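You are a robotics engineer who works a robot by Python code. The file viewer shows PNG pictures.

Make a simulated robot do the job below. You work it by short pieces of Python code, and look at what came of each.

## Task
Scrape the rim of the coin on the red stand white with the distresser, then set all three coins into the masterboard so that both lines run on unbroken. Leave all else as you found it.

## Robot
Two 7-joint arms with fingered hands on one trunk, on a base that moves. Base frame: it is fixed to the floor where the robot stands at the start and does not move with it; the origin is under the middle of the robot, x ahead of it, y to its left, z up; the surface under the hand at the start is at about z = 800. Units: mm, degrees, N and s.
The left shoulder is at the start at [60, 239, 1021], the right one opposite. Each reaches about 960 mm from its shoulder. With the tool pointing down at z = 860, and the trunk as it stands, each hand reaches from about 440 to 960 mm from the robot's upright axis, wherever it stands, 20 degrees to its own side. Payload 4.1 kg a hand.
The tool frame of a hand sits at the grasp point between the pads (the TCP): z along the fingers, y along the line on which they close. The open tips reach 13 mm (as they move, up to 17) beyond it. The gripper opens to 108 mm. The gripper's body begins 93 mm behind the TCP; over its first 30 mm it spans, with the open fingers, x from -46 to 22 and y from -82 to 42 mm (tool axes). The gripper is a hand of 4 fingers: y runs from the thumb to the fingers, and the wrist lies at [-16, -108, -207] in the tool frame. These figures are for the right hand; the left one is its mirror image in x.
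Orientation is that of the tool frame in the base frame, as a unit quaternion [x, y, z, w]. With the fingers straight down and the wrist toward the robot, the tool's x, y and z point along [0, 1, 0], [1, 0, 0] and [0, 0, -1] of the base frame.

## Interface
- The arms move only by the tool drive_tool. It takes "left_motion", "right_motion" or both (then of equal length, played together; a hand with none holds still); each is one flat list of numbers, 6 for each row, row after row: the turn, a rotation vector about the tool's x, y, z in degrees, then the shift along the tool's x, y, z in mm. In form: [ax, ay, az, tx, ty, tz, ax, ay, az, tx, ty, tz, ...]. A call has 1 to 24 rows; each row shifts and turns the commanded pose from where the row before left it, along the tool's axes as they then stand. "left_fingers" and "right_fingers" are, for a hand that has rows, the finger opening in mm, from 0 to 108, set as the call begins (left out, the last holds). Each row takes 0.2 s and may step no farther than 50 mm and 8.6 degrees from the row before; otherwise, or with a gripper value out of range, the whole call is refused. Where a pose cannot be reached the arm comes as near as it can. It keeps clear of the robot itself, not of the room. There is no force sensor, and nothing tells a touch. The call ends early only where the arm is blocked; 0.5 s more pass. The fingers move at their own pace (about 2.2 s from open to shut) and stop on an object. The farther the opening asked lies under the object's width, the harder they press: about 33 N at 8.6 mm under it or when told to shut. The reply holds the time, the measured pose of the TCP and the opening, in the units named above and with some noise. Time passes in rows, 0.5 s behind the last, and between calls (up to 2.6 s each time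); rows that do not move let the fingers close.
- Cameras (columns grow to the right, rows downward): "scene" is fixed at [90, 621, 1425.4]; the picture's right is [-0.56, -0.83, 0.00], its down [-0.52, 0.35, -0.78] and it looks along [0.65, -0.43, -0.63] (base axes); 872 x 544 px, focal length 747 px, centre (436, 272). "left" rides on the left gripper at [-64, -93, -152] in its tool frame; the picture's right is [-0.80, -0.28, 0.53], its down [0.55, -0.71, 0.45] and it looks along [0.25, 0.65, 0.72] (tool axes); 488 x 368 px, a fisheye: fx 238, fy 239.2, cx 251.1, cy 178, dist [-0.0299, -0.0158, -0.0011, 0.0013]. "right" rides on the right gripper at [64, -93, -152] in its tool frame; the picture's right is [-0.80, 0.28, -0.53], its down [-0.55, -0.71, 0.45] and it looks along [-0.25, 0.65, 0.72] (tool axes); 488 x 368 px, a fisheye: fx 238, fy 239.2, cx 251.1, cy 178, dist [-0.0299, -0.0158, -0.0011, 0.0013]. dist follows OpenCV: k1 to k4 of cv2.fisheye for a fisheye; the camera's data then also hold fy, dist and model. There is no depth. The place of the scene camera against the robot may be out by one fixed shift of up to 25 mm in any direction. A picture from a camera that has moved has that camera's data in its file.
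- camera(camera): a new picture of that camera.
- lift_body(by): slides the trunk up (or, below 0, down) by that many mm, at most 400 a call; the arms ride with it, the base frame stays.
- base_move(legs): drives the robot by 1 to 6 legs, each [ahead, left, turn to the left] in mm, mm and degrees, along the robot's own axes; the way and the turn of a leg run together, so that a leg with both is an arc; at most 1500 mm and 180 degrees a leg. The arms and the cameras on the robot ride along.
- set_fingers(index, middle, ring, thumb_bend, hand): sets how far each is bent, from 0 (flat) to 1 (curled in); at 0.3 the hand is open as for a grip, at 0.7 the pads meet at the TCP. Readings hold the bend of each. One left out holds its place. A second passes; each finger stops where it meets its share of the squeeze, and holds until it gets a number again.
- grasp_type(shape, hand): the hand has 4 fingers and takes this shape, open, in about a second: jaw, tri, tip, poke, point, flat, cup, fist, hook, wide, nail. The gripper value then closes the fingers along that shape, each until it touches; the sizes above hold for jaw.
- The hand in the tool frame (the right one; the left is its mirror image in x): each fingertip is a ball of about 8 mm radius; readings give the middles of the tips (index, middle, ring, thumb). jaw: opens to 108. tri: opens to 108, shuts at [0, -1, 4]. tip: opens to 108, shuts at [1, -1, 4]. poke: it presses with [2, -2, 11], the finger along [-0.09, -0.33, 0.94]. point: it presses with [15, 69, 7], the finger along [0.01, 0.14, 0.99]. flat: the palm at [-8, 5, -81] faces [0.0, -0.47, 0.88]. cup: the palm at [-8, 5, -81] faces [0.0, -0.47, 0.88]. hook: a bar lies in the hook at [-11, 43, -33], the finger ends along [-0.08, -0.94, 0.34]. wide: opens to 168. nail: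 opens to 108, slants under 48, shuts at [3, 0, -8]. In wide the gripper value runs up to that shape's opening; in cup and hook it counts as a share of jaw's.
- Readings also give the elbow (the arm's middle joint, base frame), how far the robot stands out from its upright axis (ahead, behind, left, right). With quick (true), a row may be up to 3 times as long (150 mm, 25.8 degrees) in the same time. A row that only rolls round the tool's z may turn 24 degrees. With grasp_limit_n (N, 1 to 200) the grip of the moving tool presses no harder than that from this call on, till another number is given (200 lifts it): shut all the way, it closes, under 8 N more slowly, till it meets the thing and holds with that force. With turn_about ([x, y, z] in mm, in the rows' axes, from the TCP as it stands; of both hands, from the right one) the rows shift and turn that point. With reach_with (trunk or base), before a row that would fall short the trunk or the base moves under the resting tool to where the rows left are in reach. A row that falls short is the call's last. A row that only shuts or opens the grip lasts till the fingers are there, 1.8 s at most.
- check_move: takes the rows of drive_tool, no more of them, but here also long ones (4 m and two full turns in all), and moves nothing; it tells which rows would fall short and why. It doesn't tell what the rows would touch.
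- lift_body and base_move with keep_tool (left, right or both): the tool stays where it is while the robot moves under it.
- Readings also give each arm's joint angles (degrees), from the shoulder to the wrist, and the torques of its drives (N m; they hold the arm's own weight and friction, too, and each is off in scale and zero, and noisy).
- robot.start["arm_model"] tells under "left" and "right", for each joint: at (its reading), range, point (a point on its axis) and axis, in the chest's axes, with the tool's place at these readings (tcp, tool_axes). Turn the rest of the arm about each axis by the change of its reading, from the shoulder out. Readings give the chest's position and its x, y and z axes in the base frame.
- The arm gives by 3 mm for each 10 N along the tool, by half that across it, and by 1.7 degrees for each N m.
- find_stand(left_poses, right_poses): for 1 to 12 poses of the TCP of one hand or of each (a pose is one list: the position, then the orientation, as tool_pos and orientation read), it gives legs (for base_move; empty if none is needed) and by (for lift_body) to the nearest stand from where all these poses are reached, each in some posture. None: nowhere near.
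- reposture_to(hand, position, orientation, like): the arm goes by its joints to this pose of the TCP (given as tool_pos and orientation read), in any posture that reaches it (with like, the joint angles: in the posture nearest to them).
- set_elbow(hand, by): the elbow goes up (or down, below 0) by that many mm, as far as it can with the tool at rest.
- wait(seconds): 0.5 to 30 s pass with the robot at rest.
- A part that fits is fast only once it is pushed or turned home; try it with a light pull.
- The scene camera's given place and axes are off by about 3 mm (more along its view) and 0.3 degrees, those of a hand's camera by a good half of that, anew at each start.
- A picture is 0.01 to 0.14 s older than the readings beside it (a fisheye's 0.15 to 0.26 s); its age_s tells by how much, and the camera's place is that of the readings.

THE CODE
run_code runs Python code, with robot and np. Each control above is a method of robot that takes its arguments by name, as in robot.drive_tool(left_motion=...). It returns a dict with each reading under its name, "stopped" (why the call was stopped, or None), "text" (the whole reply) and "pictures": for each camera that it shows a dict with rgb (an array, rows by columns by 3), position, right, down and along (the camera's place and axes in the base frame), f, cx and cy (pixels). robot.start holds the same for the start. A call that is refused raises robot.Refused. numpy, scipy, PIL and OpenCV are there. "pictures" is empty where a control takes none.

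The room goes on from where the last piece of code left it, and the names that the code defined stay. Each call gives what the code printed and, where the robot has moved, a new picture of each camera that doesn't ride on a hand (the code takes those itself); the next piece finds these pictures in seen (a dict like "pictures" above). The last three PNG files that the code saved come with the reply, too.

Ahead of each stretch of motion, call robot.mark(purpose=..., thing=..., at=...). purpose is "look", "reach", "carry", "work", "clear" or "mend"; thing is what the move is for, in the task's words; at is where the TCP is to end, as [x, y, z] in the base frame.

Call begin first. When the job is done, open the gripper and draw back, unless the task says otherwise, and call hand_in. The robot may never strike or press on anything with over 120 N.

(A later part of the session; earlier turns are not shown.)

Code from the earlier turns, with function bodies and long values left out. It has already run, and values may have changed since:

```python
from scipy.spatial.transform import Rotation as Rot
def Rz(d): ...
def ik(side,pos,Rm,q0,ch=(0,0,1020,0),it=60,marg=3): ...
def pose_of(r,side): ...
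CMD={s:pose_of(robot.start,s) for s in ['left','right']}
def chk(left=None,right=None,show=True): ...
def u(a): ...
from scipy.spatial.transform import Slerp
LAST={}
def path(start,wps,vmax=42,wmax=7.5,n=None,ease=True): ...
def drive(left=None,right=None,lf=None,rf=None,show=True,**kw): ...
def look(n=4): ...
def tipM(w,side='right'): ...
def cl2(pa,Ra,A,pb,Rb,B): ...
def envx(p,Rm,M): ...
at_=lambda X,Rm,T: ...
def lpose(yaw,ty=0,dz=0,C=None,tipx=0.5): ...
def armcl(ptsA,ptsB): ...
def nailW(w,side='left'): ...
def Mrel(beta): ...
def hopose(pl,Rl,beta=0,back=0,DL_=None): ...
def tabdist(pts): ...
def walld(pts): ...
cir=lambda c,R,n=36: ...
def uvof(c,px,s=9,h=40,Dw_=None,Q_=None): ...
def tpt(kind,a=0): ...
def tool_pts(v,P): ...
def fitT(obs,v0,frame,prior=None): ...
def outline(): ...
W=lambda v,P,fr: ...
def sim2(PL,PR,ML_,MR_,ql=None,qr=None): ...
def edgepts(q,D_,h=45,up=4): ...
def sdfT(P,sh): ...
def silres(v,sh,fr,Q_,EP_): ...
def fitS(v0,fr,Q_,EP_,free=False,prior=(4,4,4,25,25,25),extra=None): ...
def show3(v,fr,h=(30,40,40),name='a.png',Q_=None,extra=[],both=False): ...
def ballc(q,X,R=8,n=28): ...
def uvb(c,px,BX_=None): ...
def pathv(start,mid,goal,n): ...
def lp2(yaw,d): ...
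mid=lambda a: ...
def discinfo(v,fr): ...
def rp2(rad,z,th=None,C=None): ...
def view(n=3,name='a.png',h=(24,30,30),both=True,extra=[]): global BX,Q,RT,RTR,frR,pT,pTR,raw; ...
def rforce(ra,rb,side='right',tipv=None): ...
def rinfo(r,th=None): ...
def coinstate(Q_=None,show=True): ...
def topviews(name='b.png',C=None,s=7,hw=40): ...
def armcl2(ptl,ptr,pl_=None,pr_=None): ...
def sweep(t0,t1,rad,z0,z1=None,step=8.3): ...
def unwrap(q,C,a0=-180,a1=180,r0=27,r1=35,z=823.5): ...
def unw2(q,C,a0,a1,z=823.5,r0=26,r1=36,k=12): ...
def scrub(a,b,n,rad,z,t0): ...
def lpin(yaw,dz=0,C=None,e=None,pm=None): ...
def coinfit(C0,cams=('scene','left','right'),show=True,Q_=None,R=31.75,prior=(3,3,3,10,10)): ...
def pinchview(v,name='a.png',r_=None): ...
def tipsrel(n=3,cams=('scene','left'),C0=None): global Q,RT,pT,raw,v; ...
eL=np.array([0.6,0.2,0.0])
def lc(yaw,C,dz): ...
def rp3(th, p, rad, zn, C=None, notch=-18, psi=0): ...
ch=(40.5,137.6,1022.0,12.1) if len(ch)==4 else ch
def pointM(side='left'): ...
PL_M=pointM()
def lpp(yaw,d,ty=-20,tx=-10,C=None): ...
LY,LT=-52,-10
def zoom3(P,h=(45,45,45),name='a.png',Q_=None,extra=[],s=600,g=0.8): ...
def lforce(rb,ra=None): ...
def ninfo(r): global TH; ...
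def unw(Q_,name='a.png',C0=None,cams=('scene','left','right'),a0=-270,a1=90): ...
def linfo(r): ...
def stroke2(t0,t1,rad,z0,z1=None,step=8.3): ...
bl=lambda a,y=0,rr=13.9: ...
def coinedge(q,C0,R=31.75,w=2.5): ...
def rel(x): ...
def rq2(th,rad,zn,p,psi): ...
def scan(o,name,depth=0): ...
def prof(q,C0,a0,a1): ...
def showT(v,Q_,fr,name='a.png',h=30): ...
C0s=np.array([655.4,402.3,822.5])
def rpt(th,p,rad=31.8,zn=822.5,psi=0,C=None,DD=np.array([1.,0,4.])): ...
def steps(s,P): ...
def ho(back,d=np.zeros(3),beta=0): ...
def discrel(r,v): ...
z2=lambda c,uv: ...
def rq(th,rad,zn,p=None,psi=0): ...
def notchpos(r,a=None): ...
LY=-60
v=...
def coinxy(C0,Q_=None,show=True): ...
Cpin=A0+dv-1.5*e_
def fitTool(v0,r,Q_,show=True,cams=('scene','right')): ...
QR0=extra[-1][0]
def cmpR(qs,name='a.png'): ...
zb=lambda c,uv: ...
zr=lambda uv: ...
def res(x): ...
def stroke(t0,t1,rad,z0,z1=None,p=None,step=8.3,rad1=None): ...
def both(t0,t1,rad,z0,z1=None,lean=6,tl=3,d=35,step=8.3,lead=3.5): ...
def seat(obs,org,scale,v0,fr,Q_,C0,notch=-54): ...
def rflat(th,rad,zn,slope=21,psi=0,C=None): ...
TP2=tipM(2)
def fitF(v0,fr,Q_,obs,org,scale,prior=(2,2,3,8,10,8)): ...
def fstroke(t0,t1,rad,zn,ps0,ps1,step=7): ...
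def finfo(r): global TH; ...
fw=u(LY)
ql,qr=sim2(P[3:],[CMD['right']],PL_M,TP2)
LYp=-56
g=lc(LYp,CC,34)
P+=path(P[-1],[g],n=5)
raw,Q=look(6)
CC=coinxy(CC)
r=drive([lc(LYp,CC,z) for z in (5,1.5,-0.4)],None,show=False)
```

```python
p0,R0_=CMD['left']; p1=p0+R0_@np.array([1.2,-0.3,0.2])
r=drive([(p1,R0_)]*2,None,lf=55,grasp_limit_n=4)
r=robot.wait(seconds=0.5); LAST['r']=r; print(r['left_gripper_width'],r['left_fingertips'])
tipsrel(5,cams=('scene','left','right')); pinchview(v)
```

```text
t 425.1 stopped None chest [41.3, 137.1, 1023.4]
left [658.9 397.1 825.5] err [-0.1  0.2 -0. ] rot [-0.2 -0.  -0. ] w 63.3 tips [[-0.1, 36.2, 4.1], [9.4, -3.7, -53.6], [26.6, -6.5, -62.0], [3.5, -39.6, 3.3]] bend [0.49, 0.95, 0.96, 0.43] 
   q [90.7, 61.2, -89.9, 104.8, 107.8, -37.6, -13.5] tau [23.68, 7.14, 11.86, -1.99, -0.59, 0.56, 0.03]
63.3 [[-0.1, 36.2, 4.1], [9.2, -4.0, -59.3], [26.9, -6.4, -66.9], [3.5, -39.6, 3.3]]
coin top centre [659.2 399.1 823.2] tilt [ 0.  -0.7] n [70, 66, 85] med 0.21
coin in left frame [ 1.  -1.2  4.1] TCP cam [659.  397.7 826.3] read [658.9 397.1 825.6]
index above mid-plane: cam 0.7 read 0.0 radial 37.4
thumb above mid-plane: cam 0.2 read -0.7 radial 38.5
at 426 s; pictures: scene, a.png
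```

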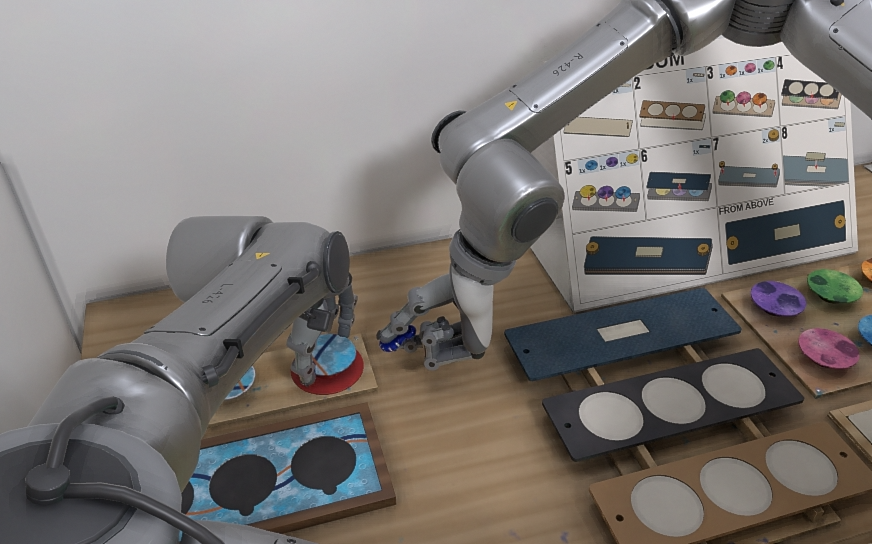

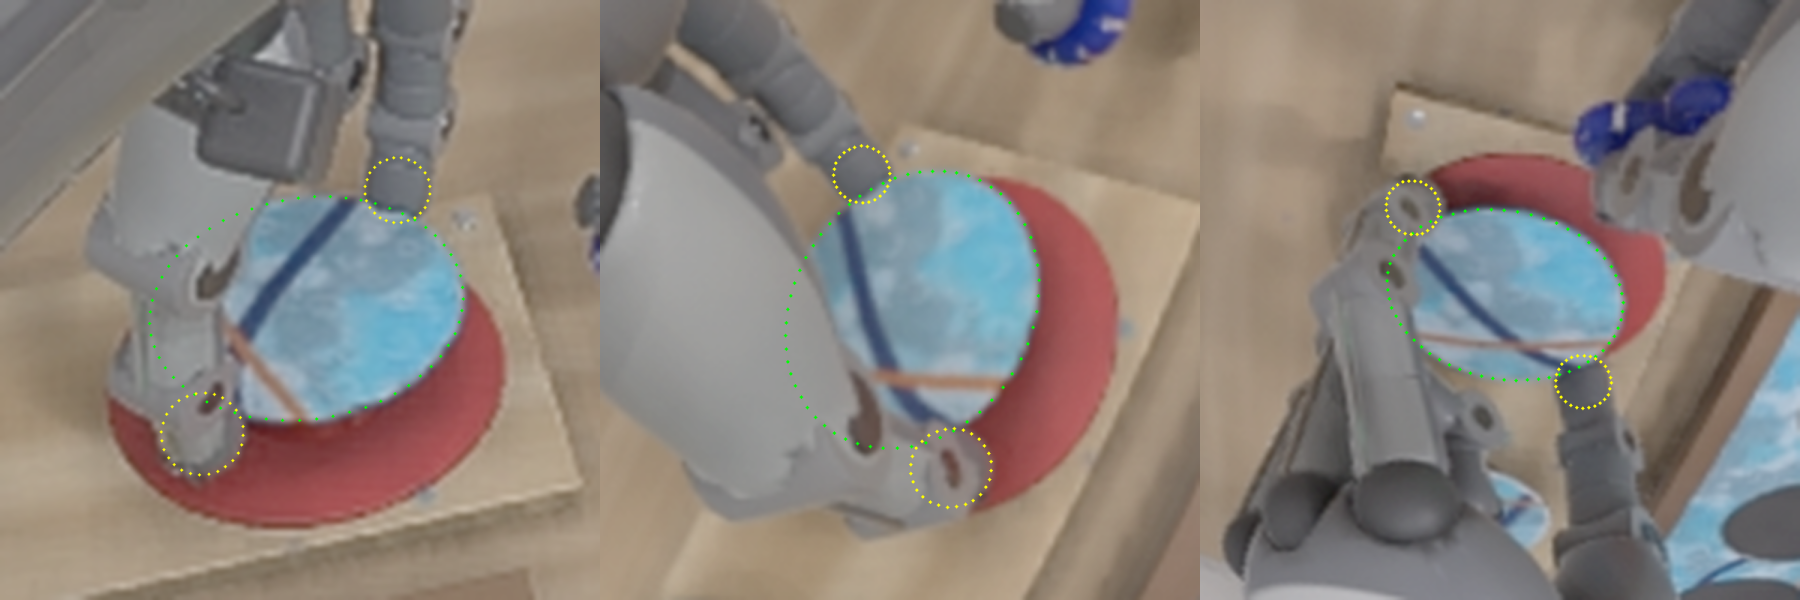

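```python
p1,R1_=CMD['left']; Ch=np.array([659.2,399.1,822.3]); sh=np.r_[C0s[:2]-Ch[:2],3.2]
robot.mark(purpose='carry',thing='coin on the red stand',at=[float(x) for x in p1+sh])
r=drive([(p1,R1_),(p1+[0,0,1.5],R1_),(p1+[0,0,3.2],R1_),(p1+sh*[0.5,0.5,1],R1_),(p1+sh,R1_)],None,lf=55,grasp_limit_n=6,show=False)
CC=Ch+sh
r=drive(None,path(CMD['right'],[rflat(-110,42,828,24),rflat(-107,35,826,24)],n=5),show=False); rRfree=r
print(r['left_gripper_width'],r['left_fingertips']); tipsrel(6,cams=('scene','left','right')); pinchview(v); finfo(r)
```

```text
60.3 [[0.1, 36.5, 4.0], [8.5, -2.2, -64.3], [26.9, -3.4, -71.4], [4.6, -39.1, 3.7]]
coin top centre [655.1 401.6 826.5] tilt [-0.3 -1. ] n [69, 66, 60] med 0.23
coin in left frame [ 1.1 -1.3  3.6] TCP cam [654.9 400.  829.1] read [654.5 400.5 830.1]
index above mid-plane: cam -0.0 read 1.0 radial 37.8
thumb above mid-plane: cam -0.5 read 0.4 radial 38.0
disc r 49.2 th -107.0 z 829.6 err [ 0.2 -1.5  1.1] F [0. 0. 0.] tips [[2.6, 2.9, 3.6], [-0.2, -13.5, 3.4]]
at 429 s; pictures: scene, a.png
```

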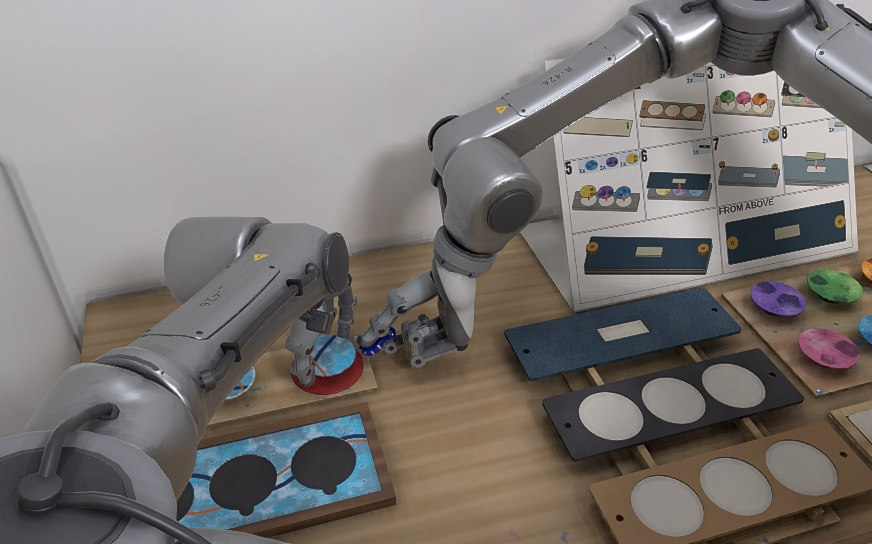

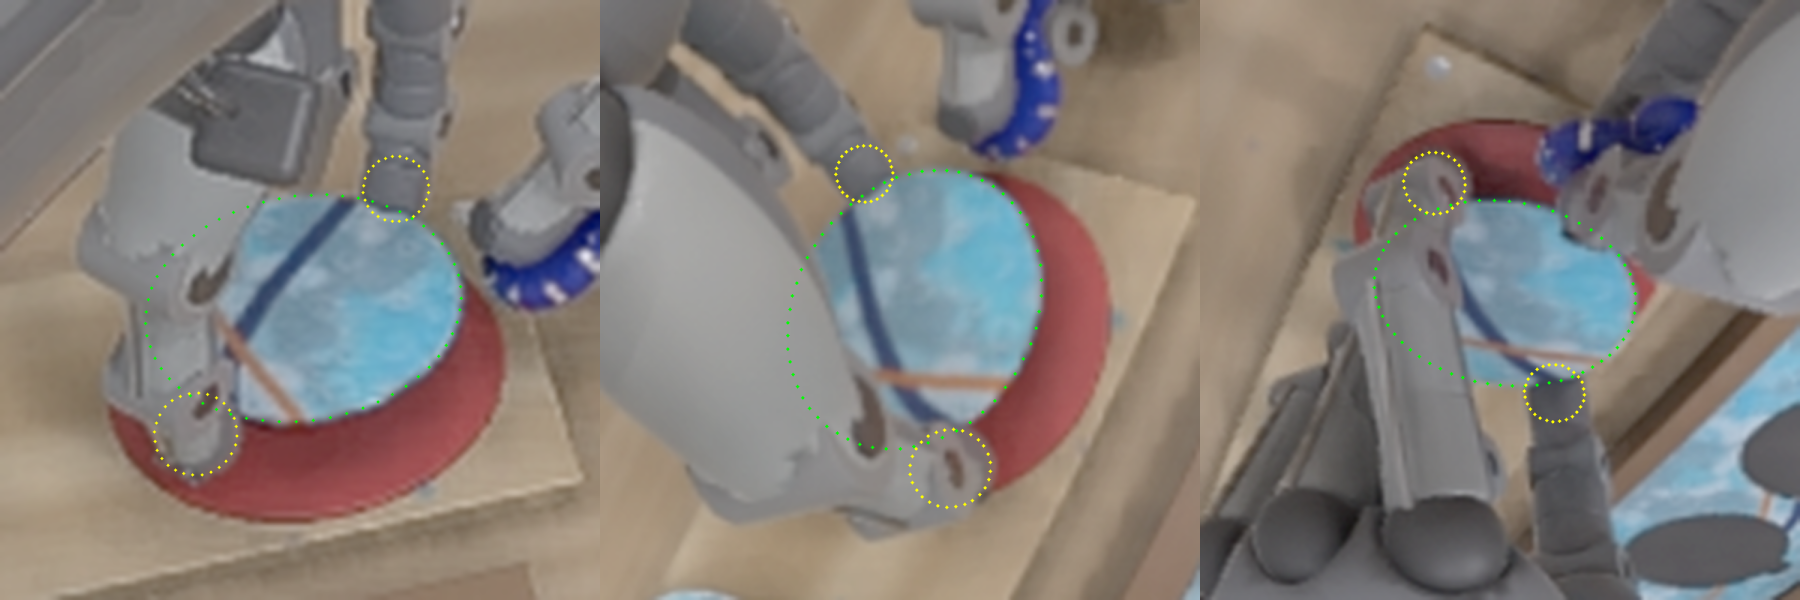

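```python
CC=np.array([655.1,401.6,825.5]); pL,RL=CMD['left']; NT=-54; PP=55
def lturn(a,dz=0,dxy=(0,0)):
    Z=Rz(a); return np.array([CC[0]+dxy[0],CC[1]+dxy[1],0])-eL*[1,1,0]+Z@(pL+eL*[1,1,0]-[CC[0],CC[1],0])+[0,0,dz],Z@RL
g=rq(-105,38,826)
P=path(CMD['right'],[rflat(-108,58,842,28),(rq(-105,66,850)[0],Slerp([0,1],Rot.from_matrix([CMD['right'][1],g[1]]))(0.6).as_matrix()),rq(-105,56,834),g],n=22)
PLt=[CMD['left']]*3+[lturn(-100*k) for k in np.cumsum(np.r_[0.35,0.75,np.ones(11),0.75,0.35])/13.2]
print(steps('left',PLt),steps('right',P)); ql,qr=sim2(PLt,P,tipM(61,'left'),TP2); chk(PLt+[PLt[-1]]*(len(P)-len(PLt)),P)
for t in (-115,-105,-90,-75,-62): print(t,cl2(*PLt[-1],tipM(61,'left'),*rq(t,30,825.5),TP2))
```

```text
(np.float64(7.6), np.float64(0.2)) (np.float64(5.1), np.float64(17.2))
0 e 0 0 m 39 46 hh 25.0 index thumb env -3.6 coinR 15.0 table card 124 tab 218 wall 132 arms 267
1 e 0 0 m 39 46 hh 32.4 index thumb env -3.6 coinR 18.7 album card 133 tab 218 wall 132 arms 271
2 e 0 0 m 39 45 hh 34.3 index thumb env -3.6 coinR 19.7 album card 141 tab 218 wall 132 arms 270
3 e 0 0 m 41 44 hh 33.8 index thumb env -3.6 coinR 20.5 album card 148 tab 218 wall 132 arms 273
4 e 0 0 m 44 43 hh 30.5 index thumb env -3.7 coinR 21.7 album card 156 tab 218 wall 132 arms 279
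5 e 0 0 m 43 42 hh 25.0 index thumb env -3.8 coinR 22.3 album card 163 tab 218 wall 135 arms 287
6 e 0 0 m 39 41 hh 19.9 index thumb env -3.8 coinR 20.5 album card 170 tab 218 wall 139 arms 295
7 e 0 0 m 37 41 hh 15.5 index thumb env -3.9 coinR 19.2 album card 178 tab 218 wall 144 arms 302
8 e 0 0 m 35 40 hh 12.4 index thumb env -4.0 coinR 18.4 album card 184 tab 218 wall 151 arms 307
9 e 0 0 m 34 39 hh 11.3 index thumb env -4.1 coinR 18.0 album card 191 tab 218 wall 159 arms 309
10 e 0 0 m 33 38 hh 11.9 index thumb env -4.1 coinR 18.0 album card 197 tab 218 wall 167 arms 308
11 e 0 0 m 27 37 hh 13.8 index thumb env -4.2 coinR 18.4 album card 202 tab 218 wall 175 arms 305
12 e 0 0 m 21 36 hh 17.3 index thumb env -4.2 coinR 19.2 album card 207 tab 218 wall 185 arms 301
13 e 0 0 m 16 35 hh 22.0 index thumb env -4.3 coinR 20.3 album card 212 tab 218 wall 195 arms 293
14 e 0 0 m 11 34 hh 24.0 curl thumb env -4.3 coinR 21.7 album card 217 tab 218 wall 205 arms 285
15 e 0 0 m 7 33 hh 22.9 curl thumb env -4.3 coinR 23.2 album card 220 tab 218 wall 216 arms 277
16 e 0 0 m 4 32 hh 23.1 curl thumb env -4.3 coinR 25.0 album card 223 tab 218 wall 225 arms 272
17 e 0 0 m 3 31 hh 24.0 curl thumb env -4.3 coinR 27.2 album card 224 tab 218 wall 229 arms 271
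18 e 0 0 m 3 30 hh 25.1 curl thumb env -4.3 coinR 29.9 album card 224 tab 218 wall 229 arms 274
19 e 0 0 m 3 29 hh 26.5 curl thumb env -4.3 coinR 26.8 table card 222 tab 218 wall 229 arms 277
20 e 0 0 m 3 29 hh 24.9 curl thumb env -4.3 coinR 21.0 plank card 222 tab 218 wall 229 arms 273
21 e 0 0 m 3 29 hh 19.3 index thumb env -4.3 coinR 11.4 plank card 225 tab 218 wall 229 arms 264
every row is in reach
left fingertips at the last pose, as now bent (base frame): [[620.0, 386.0, 826.0], [660.0, 394.0, 894.0], [669.0, 379.0, 901.0], [690.0, 413.0, 826.0]]
right fingertips at the last pose, as now bent (base frame): [[648.0, 347.0, 828.0], [622.0, 302.0, 870.0], [613.0, 284.0, 864.0], [632.0, 351.0, 825.0]]
-115 (np.float64(4.6), 'index', 'thumb')
-105 (np.float64(12.4), 'index', 'thumb')
-90 (np.float64(15.4), 'curl', 'thumb')
-75 (np.float64(18.5), 'curl', 'thumb')
-62 (np.float64(23.8), 'curl', 'thumb')
at 429 s; pictures: scene
```

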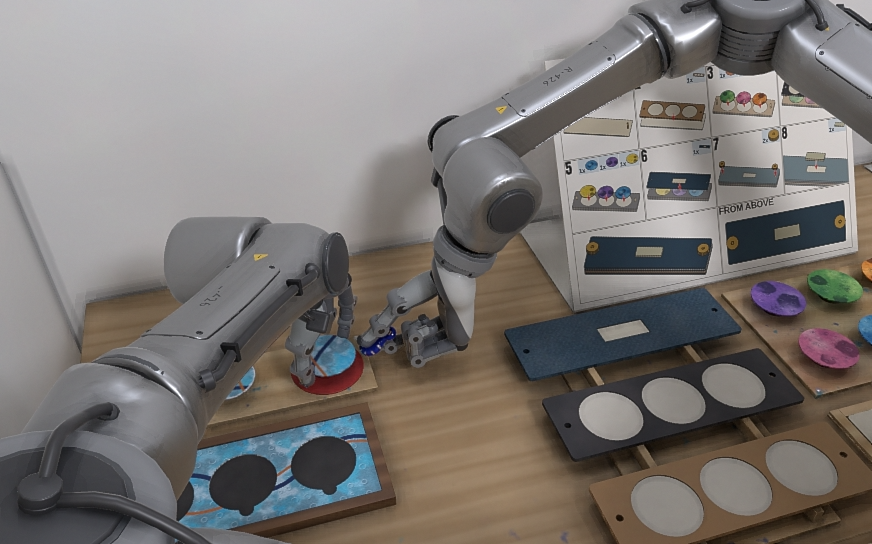

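```python
robot.mark(purpose='work',thing='rim of the coin on the red stand',at=[float(x) for x in rflat(-107,28,825.5,24)[0]])
r=drive(None,[rflat(-107,31.5,825.6,24),rflat(-108,29,825.5,24)]+fstroke(-108,-146,28,825.5,0,0),show=False); finfo(r); print(r['left_gripper_width'],r['left_fingertips'])
tipsrel(6,cams=('scene','left','right')); zoom3(CC+20*u(-125),(40,50,40))
```

```text
disc r 42.4 th -144.3 z 828.4 err [1.4 0.3 0.5] F [ 2.2  3.  -3. ] tips [[2.6, 2.9, 3.6], [-0.2, -13.5, 3.4]]
60.3 [[0.1, 36.5, 4.0], [8.5, -2.2, -64.3], [26.9, -3.4, -71.4], [4.6, -39.1, 3.7]]
coin top centre [654.3 401.7 825.6] tilt [ 3.  -2.8] n [58, 58, 94] med 0.48
coin in left frame [ 0.4 -1.2  4.8] TCP cam [654.7 400.6 829.4] read [654.5 400.7 830. ]
index above mid-plane: cam 2.4 read 2.9 radial 37.7
thumb above mid-plane: cam -0.8 read -0.2 radial 38.1
at 431 s; pictures: scene, a.png
```

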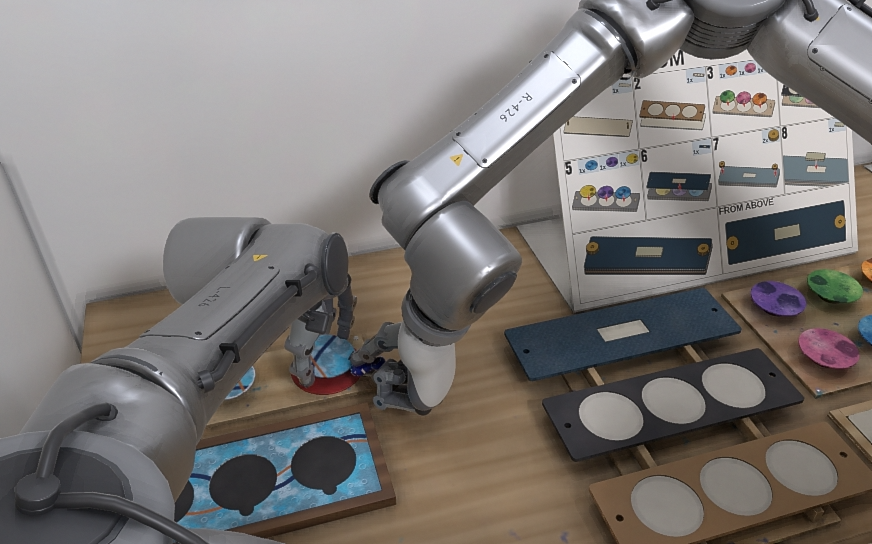

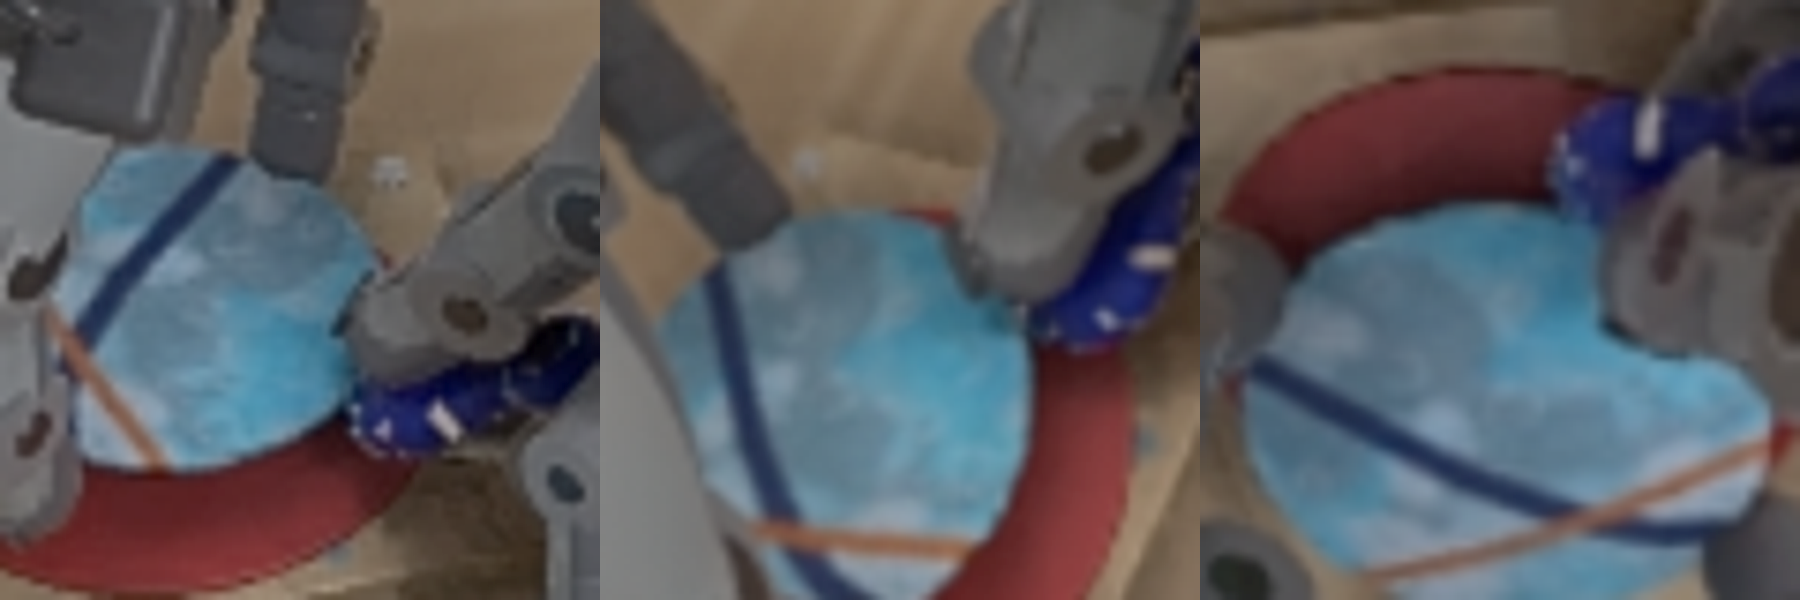

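```python
g=rq(-100,38,826)
P=[rflat(-146,35,826,24),rflat(-143,48,830,25)]
P+=path(P[-1],[rflat(-130,70,846,28),(rq(-108,80,852)[0],Slerp([0,1],Rot.from_matrix([P[-1][1],g[1]]))(0.62).as_matrix()),rq(-100,60,835),g],n=22)
dn=lambda dz:(pL+[0,0,dz],RL)
PLt=[dn(0),dn(-1.5),dn(-3.3),dn(-3.5),dn(-1.5),dn(0)]+[lturn(-100*k) for k in np.cumsum(np.r_[0.35,0.75,np.ones(11),0.75,0.35])/13.2]
print(steps('left',PLt),steps('right',P)); ql,qr=sim2(PLt,P,tipM(61,'left'),TP2); chk(PLt+[PLt[-1]]*(len(P)-len(PLt)),P)
```

```text
(np.float64(7.6), np.float64(2.0)) (np.float64(6.5), np.float64(15.5))
0 e 0 0 m 39 38 hh 41.8 curl thumb env -3.6 coinR 2.6 plank card 222 tab 218 wall 132 arms 208
1 e 0 0 m 39 38 hh 53.2 index thumb env -3.8 coinR 10.0 plank card 219 tab 217 wall 132 arms 222
2 e 0 0 m 39 39 hh 52.5 index thumb env -3.8 coinR 15.7 table card 215 tab 215 wall 132 arms 228
3 e 0 0 m 39 39 hh 53.6 index thumb env -3.8 coinR 24.0 table card 207 tab 215 wall 132 arms 242
4 e 0 0 m 39 41 hh 56.8 index thumb env -3.8 coinR 22.8 album card 196 tab 217 wall 132 arms 255
5 e 0 0 m 39 40 hh 59.5 index thumb env -3.6 coinR 19.3 album card 204 tab 218 wall 132 arms 259
6 e 0 0 m 41 39 hh 59.3 index thumb env -3.6 coinR 17.1 album card 212 tab 218 wall 132 arms 267
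7 e 0 0 m 44 37 hh 56.1 index thumb env -3.7 coinR 15.1 album card 219 tab 218 wall 132 arms 279
8 e 0 0 m 43 36 hh 48.8 index thumb env -3.8 coinR 14.7 album card 226 tab 218 wall 135 arms 293
9 e 0 0 m 39 35 hh 41.5 index thumb env -3.8 coinR 13.6 album card 231 tab 218 wall 139 arms 304
10 e 0 0 m 37 34 hh 34.9 index thumb env -3.9 coinR 9.9 album card 236 tab 218 wall 144 arms 312
11 e 0 0 m 35 33 hh 29.8 index thumb env -4.0 coinR 7.4 album card 240 tab 218 wall 151 arms 318
12 e 0 0 m 34 31 hh 26.9 index thumb env -4.1 coinR 5.9 album card 242 tab 218 wall 159 arms 321
13 e 0 0 m 33 30 hh 25.9 index thumb env -4.1 coinR 5.4 album card 243 tab 218 wall 167 arms 322
14 e 0 0 m 27 29 hh 27.2 index thumb env -4.2 coinR 6.0 album card 242 tab 218 wall 175 arms 321
15 e 0 0 m 21 28 hh 29.5 index thumb env -4.2 coinR 7.5 album card 238 tab 218 wall 185 arms 318
16 e 0 0 m 16 26 hh 33.4 index thumb env -4.3 coinR 9.5 album card 233 tab 218 wall 195 arms 312
17 e 0 0 m 11 25 hh 34.3 curl thumb env -4.3 coinR 12.0 album card 228 tab 218 wall 205 arms 306
18 e 0 0 m 7 24 hh 33.0 curl thumb env -4.3 coinR 15.1 album card 222 tab 218 wall 216 arms 299
19 e 0 0 m 4 23 hh 31.9 curl thumb env -4.3 coinR 19.1 album card 216 tab 218 wall 225 arms 293
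20 e 0 0 m 3 21 hh 31.1 curl thumb env -4.3 coinR 24.3 album card 209 tab 218 wall 229 arms 292
21 e 0 0 m 3 20 hh 30.3 curl thumb env -4.3 coinR 28.2 table card 203 tab 218 wall 229 arms 292
22 e 0 0 m 3 20 hh 26.1 curl thumb env -4.3 coinR 22.6 table card 202 tab 218 wall 229 arms 285
23 e 0 0 m 3 20 hh 20.5 curl thumb env -4.3 coinR 11.4 plank card 208 tab 218 wall 229 arms 273
every row is in reach
left fingertips at the last pose, as now bent (base frame): [[620.0, 386.0, 826.0], [660.0, 394.0, 894.0], [669.0, 379.0, 901.0], [690.0, 413.0, 826.0]]
right fingertips at the last pose, as now bent (base frame): [[653.0, 347.0, 828.0], [631.0, 299.0, 870.0], [623.0, 281.0, 863.0], [637.0, 350.0, 825.0]]
at 431 s; pictures: scene
```

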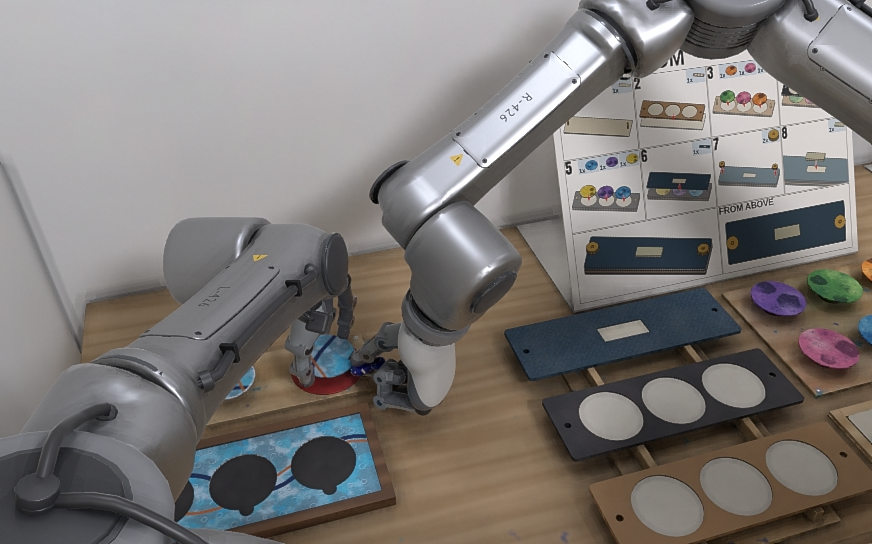

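```python
P=P[:2]+path(P[1],[rflat(-130,68,858,28),(rq(-108,76,868)[0],Slerp([0,1],Rot.from_matrix([P[1][1],g[1]]))(0.62).as_matrix()),rq(-100,60,838),g],n=22)
print(steps('right',P),min(envx(*p_,TP2)[0] for p_ in P[2:]),min(cl2(*a,tipM(61,'left'),*b,TP2)[0] for a,b in zip(PLt+[PLt[-1]]*3,P)))
robot.mark(purpose='carry',thing='coin on the red stand',at=[float(x) for x in PLt[-1][0]])
r=drive(PLt,P); rRfree=r
tipsrel(6,cams=('scene','left','right')); pinchview(v); ninfo(r); cmpR([QR0,Q['right']],'b.png')
```

```text
(np.float64(6.6), np.float64(17.9)) 11.4 20.5
t 436.7 stopped None chest [40.9, 136.4, 1017.5]
left [653.3 401.  829.4] err [0.2 0.1 0.7] rot [-0.4 -0.1 -0. ] w 61.0 tips [[0.1, 36.5, 4.0], [8.5, -2.2, -64.3], [26.9, -3.4, -71.4], [4.6, -39.1, 3.7]] bend [0.49, 1.0, 1.0, 0.45] 
   q [89.6, 33.1, -75.1, 58.8, 127.8, -110.9, -118.3] tau [28.22, 9.18, 9.38, -0.25, 0.06, -0.5, 0.2]
right [648.5 343.7 827.9] err [-1.7  0.2  1.2] rot [ 0.1  0.1 -0.1] w 1.3 tips [[2.6, 2.9, 3.6], [-8.5, -1.8, -62.6], [-27.8, -4.4, -70.2], [-0.2, -13.5, 3.4]] bend [0.71, 1.0, 1.0, 0.67] 
   q [126.4, 20.7, -123.9, 104.6, -132.7, 48.6, 2.2] tau [26.86, 7.91, 3.11, -3.87, -0.66, 1.09, -0.03]
coin top centre [655.2 399.7 826. ] tilt [ 0.8 -0.5] n [62, 30] med 0.19
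coin in left frame [ 0.7 -1.4  4.4] TCP cam [653.7 399.9 829.4] read [653.3 401.  829.4]
index above mid-plane: cam 1.7 read 1.8 radial 37.9
thumb above mid-plane: cam -0.5 read -0.6 radial 37.9
notch r 37.8 th -100.2 z 825.0 err [ 0.1 -1.7  1.2] F [0. 0. 0.] tips [[2.6, 2.9, 3.6], [-8.5, -1.8, -62.6], [-0.2, -13.5, 3.4]] w 1.3
at 437 s; pictures: scene, a.png, b.png
```

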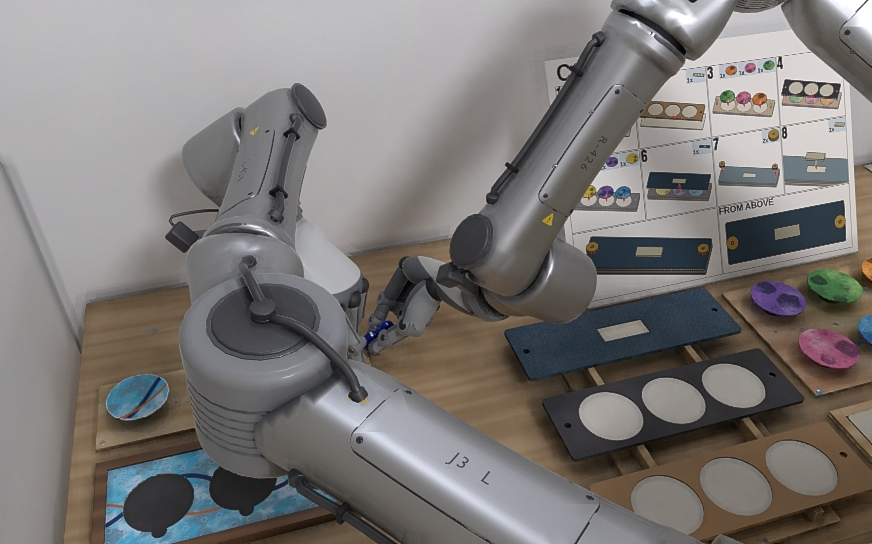

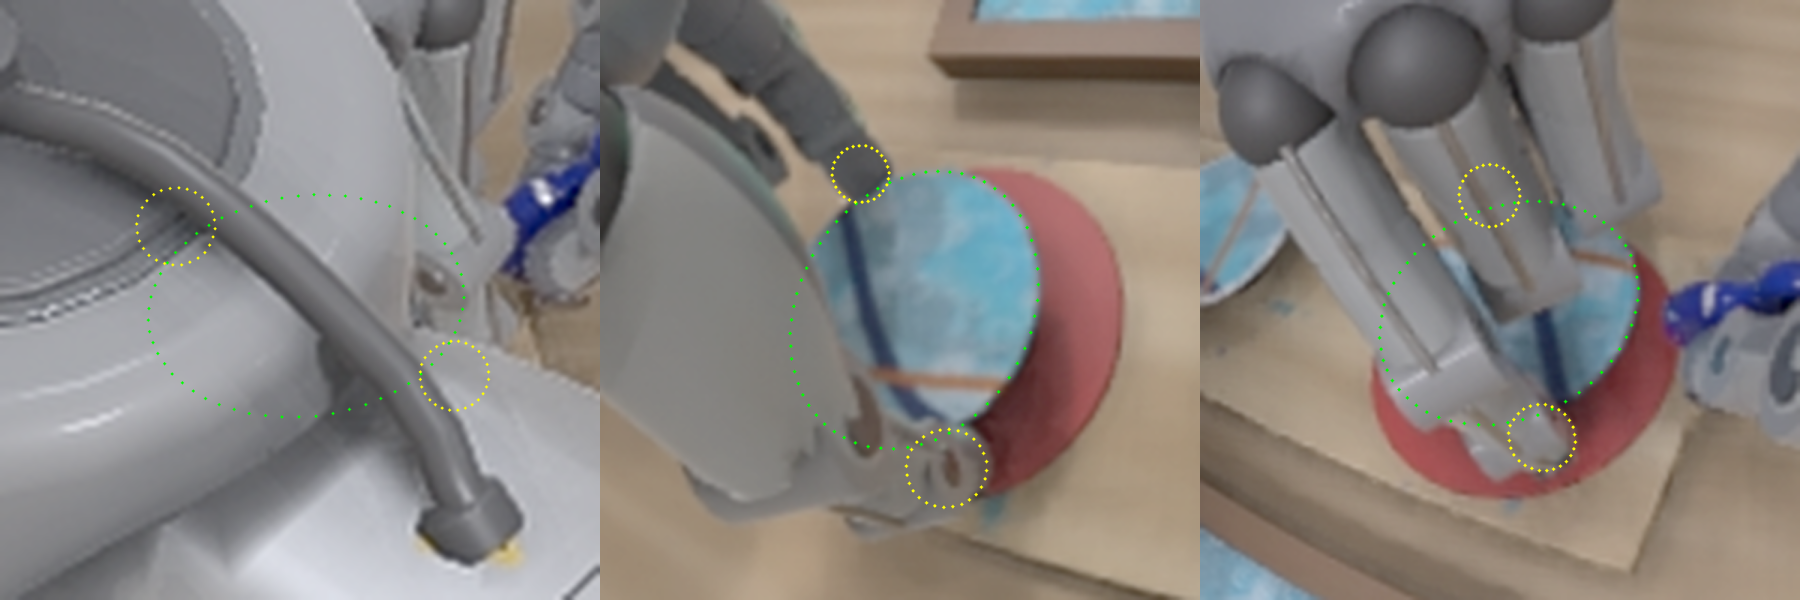

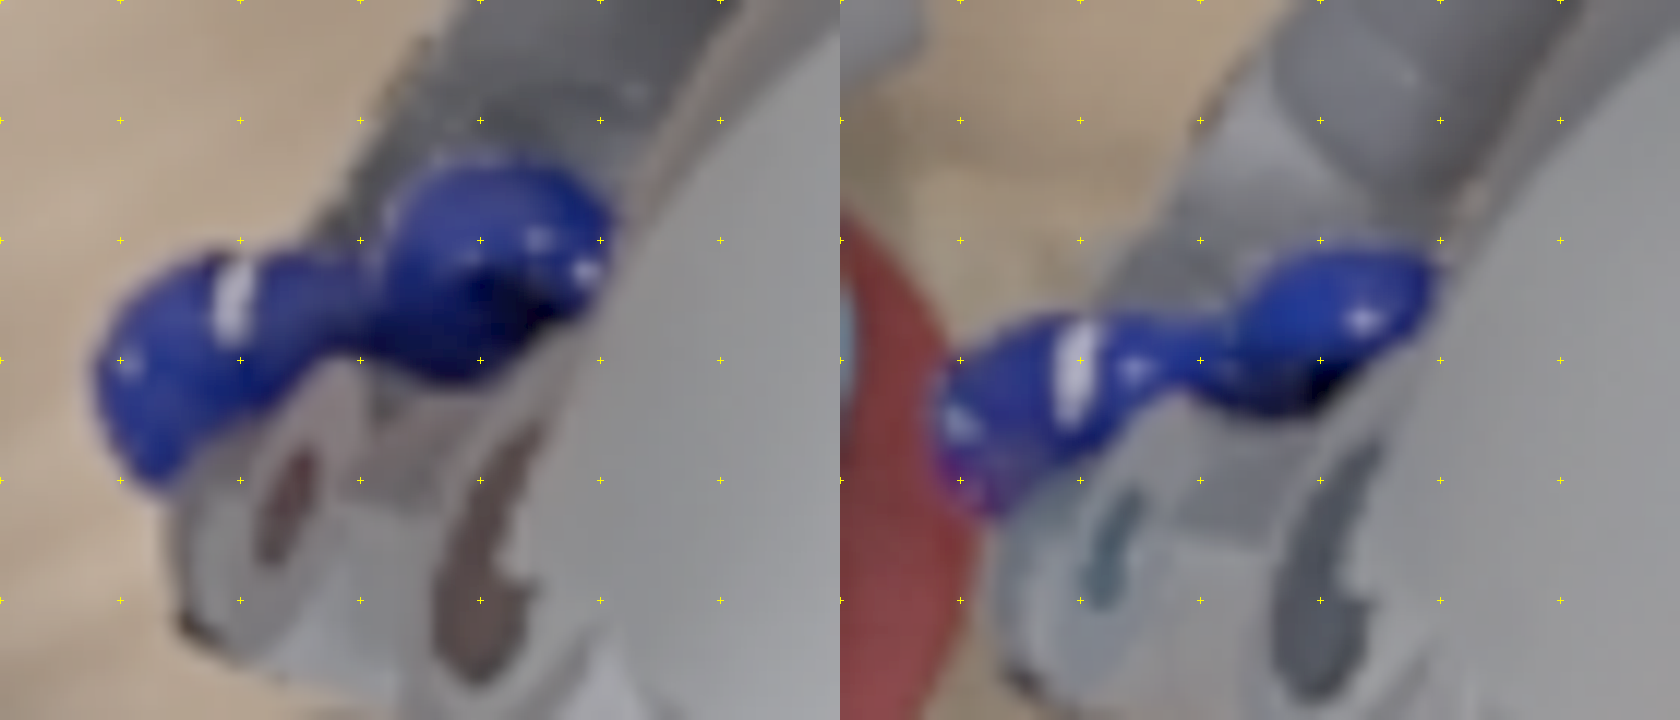

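```python
CC=np.array([655.2,399.9,825.1]); rLfree=LAST['r']
robot.mark(purpose='work',thing='rim of the coin on the red stand',at=[float(x) for x in rq(-66,28,826)[0]])
r=drive(None,[rq(-104,33,826.1),rq(-107,30,826.1),rq(-107,28,826.1)]+stroke(-107,-66,27.8,826.1),show=False); ninfo(r); print(r['left_gripper_width'],r['left_fingertips'],pose_of(r,'left')[0])
tipsrel(8,cams=('left','right')); zoom3(CC+15*u(-85),(40,55,40))
```

```text
notch r 26.8 th -66.8 z 825.4 err [-1.6 -1.8  1.4] F [ 3.6 -1.3  3.3] tips [[2.6, 2.9, 3.6], [-8.5, -1.8, -62.6], [-0.2, -13.5, 3.4]] w 1.3
59.4 [[0.4, 35.1, 4.1], [8.5, -2.2, -64.3], [26.9, -3.4, -71.4], [4.6, -39.1, 3.7]] [653.4 400.8 829.5]
coin top centre [654.4 400.6 826.4] tilt [-0.4 -0.9] n [59, 48] med 0.23
coin in left frame [-0.8 -1.2  4.3] TCP cam [653.7 399.5 829.7] read [653.4 400.8 829.5]
index above mid-plane: cam 1.4 read 1.3 radial 36.3
thumb above mid-plane: cam -0.7 read -0.9 radial 38.3
at 440 s; pictures: scene, a.png
```

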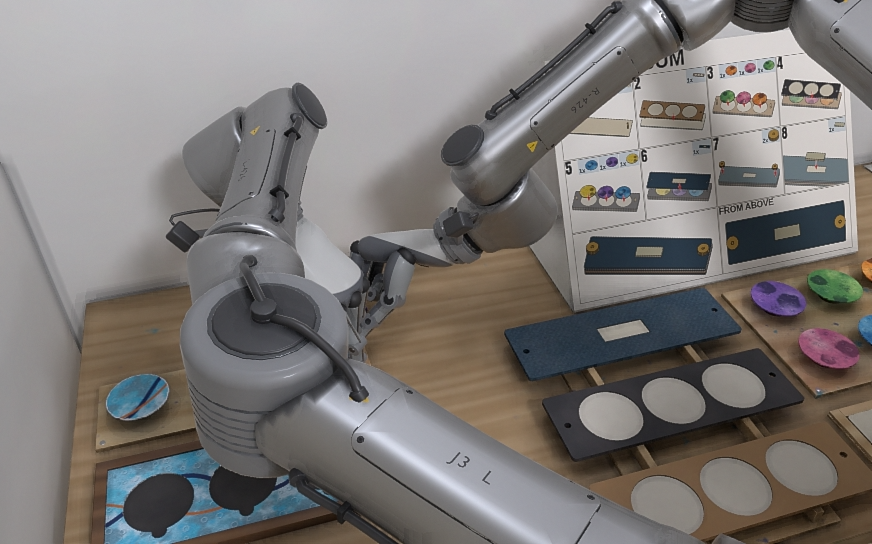

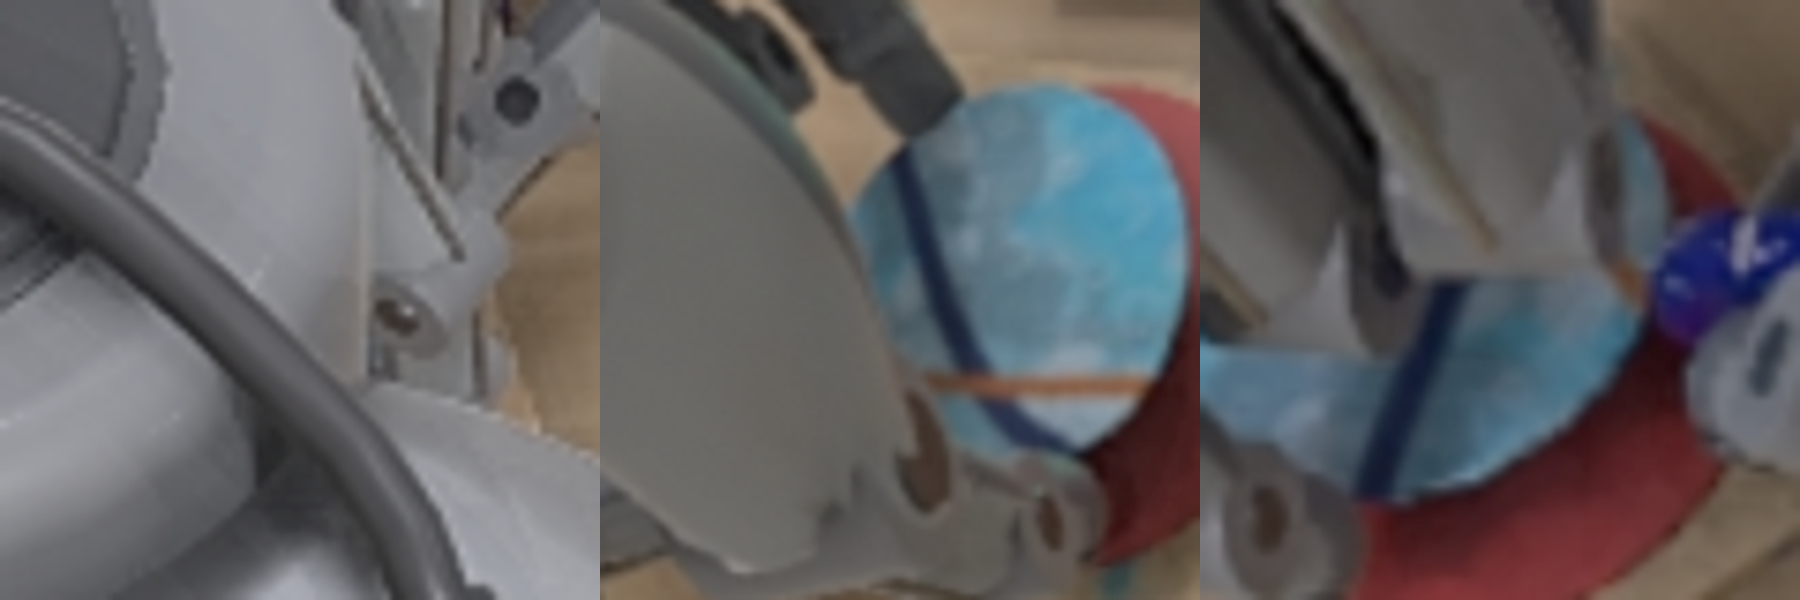

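```python
r=drive(None,[rq(-66,26.3,826.1)]+stroke(-66,-108,25.8,826.1),show=False); ninfo(r); print(r['left_gripper_width'],r['left_fingertips'],pose_of(r,'left')[0],lforce(r))
tipsrel(8,cams=('left','right')); zoom3(CC+15*u(-85),(40,55,40),name='b.png')
```

```text
notch r 25.5 th -109.7 z 825.9 err [ 0.2 -2.2  2. ] F [-2.3 -4.5  4. ] tips [[2.6, 2.9, 3.6], [-8.5, -1.8, -62.6], [-0.2, -13.5, 3.4]] w 1.3
55.8 [[-0.1, 33.3, 3.6], [9.8, -2.9, -63.0], [26.9, -3.4, -71.4], [3.4, -37.6, 2.9]] [653.3 401.1 829.4] [ 0.2 -0.2 -0.5]
coin top centre [652.2 405.1 826.4] tilt [-4.2  0.3] n [63, 50] med 0.27
coin in left frame [-4.9 -0.9  4. ] TCP cam [653.4 400.2 829.4] read [653.3 401.1 829.4]
index above mid-plane: cam -0.3 read -0.2 radial 34.6
thumb above mid-plane: cam 1.1 read 1.1 radial 37.6
at 442 s; pictures: scene, b.png
```

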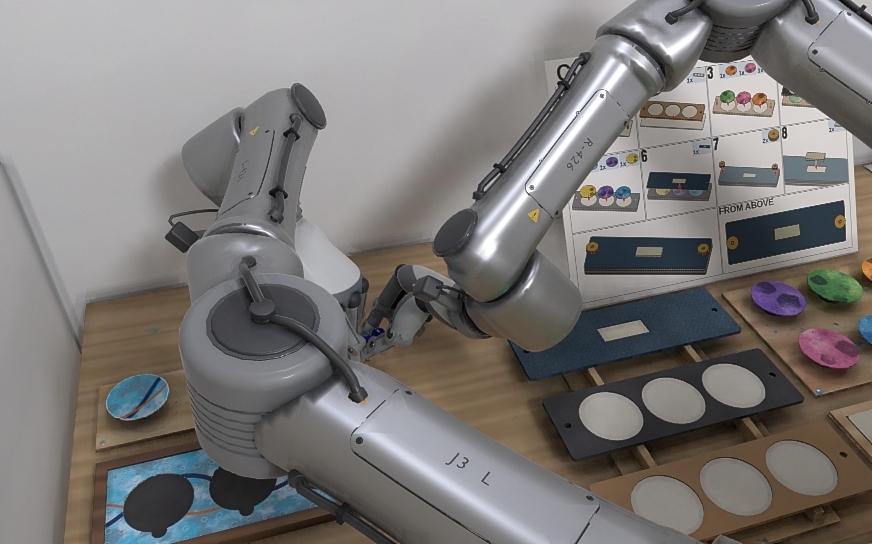

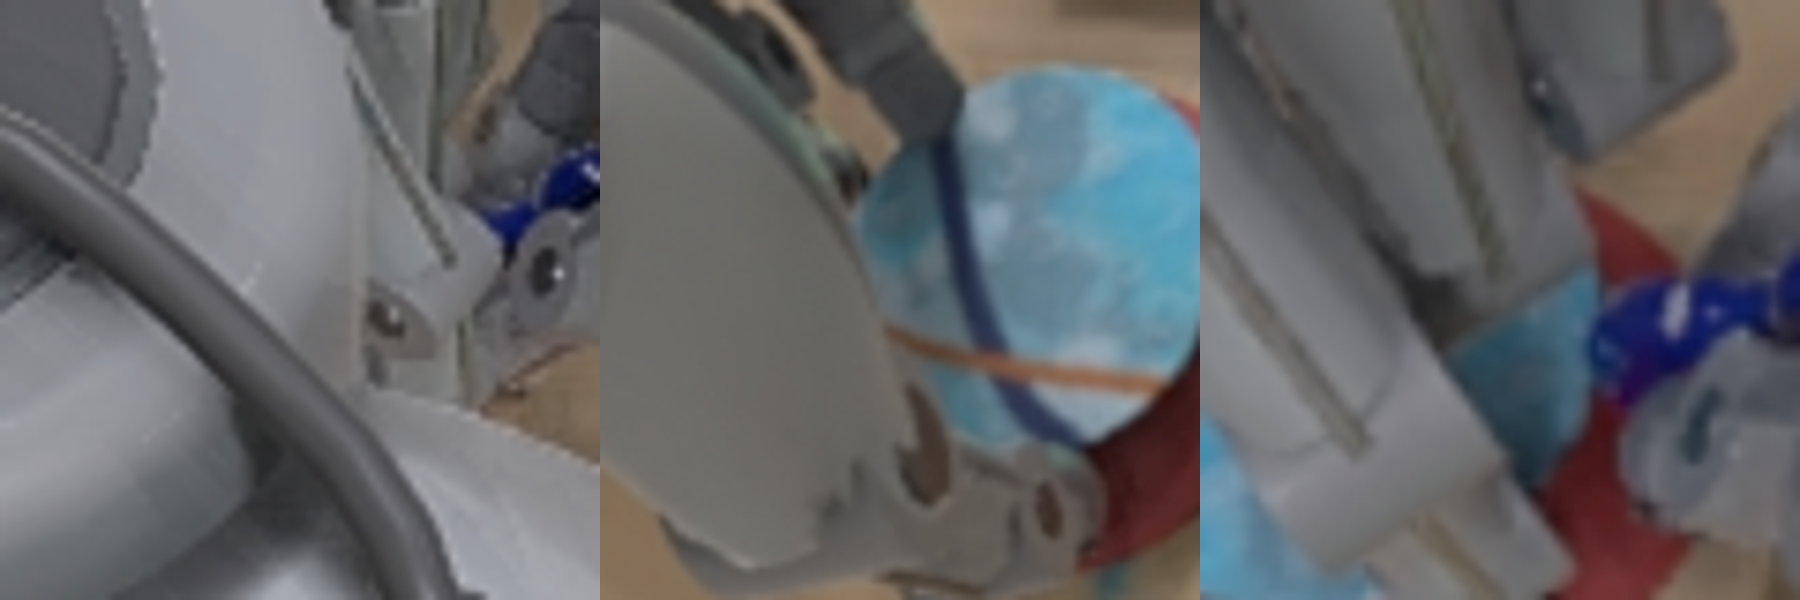

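```python
robot.mark(purpose='clear',thing='coin on the red stand',at=[float(x) for x in CMD['left'][0]+[0,0,25]])
pL2,RL2=CMD['left']
r=drive([(pL2+[0.5,-0.5,-1.5],RL2),(pL2+[1,-1,-3],RL2),(pL2+[1,-1,-3.4],RL2)],[rq(-108,30,826.1),rq(-107,38,827),rq(-106,46,829)],show=False); print(r['left_gripper_width'])
r=drive([CMD['left']]*2,None,lf=74,show=False); print(r['left_gripper_width'])
tipsrel(8,cams=('left','right')); zoom3(CC+15*u(-85),(40,55,40),name='b.png')
```

```text
55.5
76.5
coin top centre [653.  403.4 822.7] tilt [0.6 0.9] n [74, 48] med 0.15
coin in left frame [-5.4 -0.2  4.8] TCP cam [655.1 398.5 826.6] read [654.8 398.8 827. ]
index above mid-plane: cam 0.7 read 1.2 radial 45.1
thumb above mid-plane: cam 1.8 read 2.2 radial 45.6
at 445 s; pictures: scene, b.png
```

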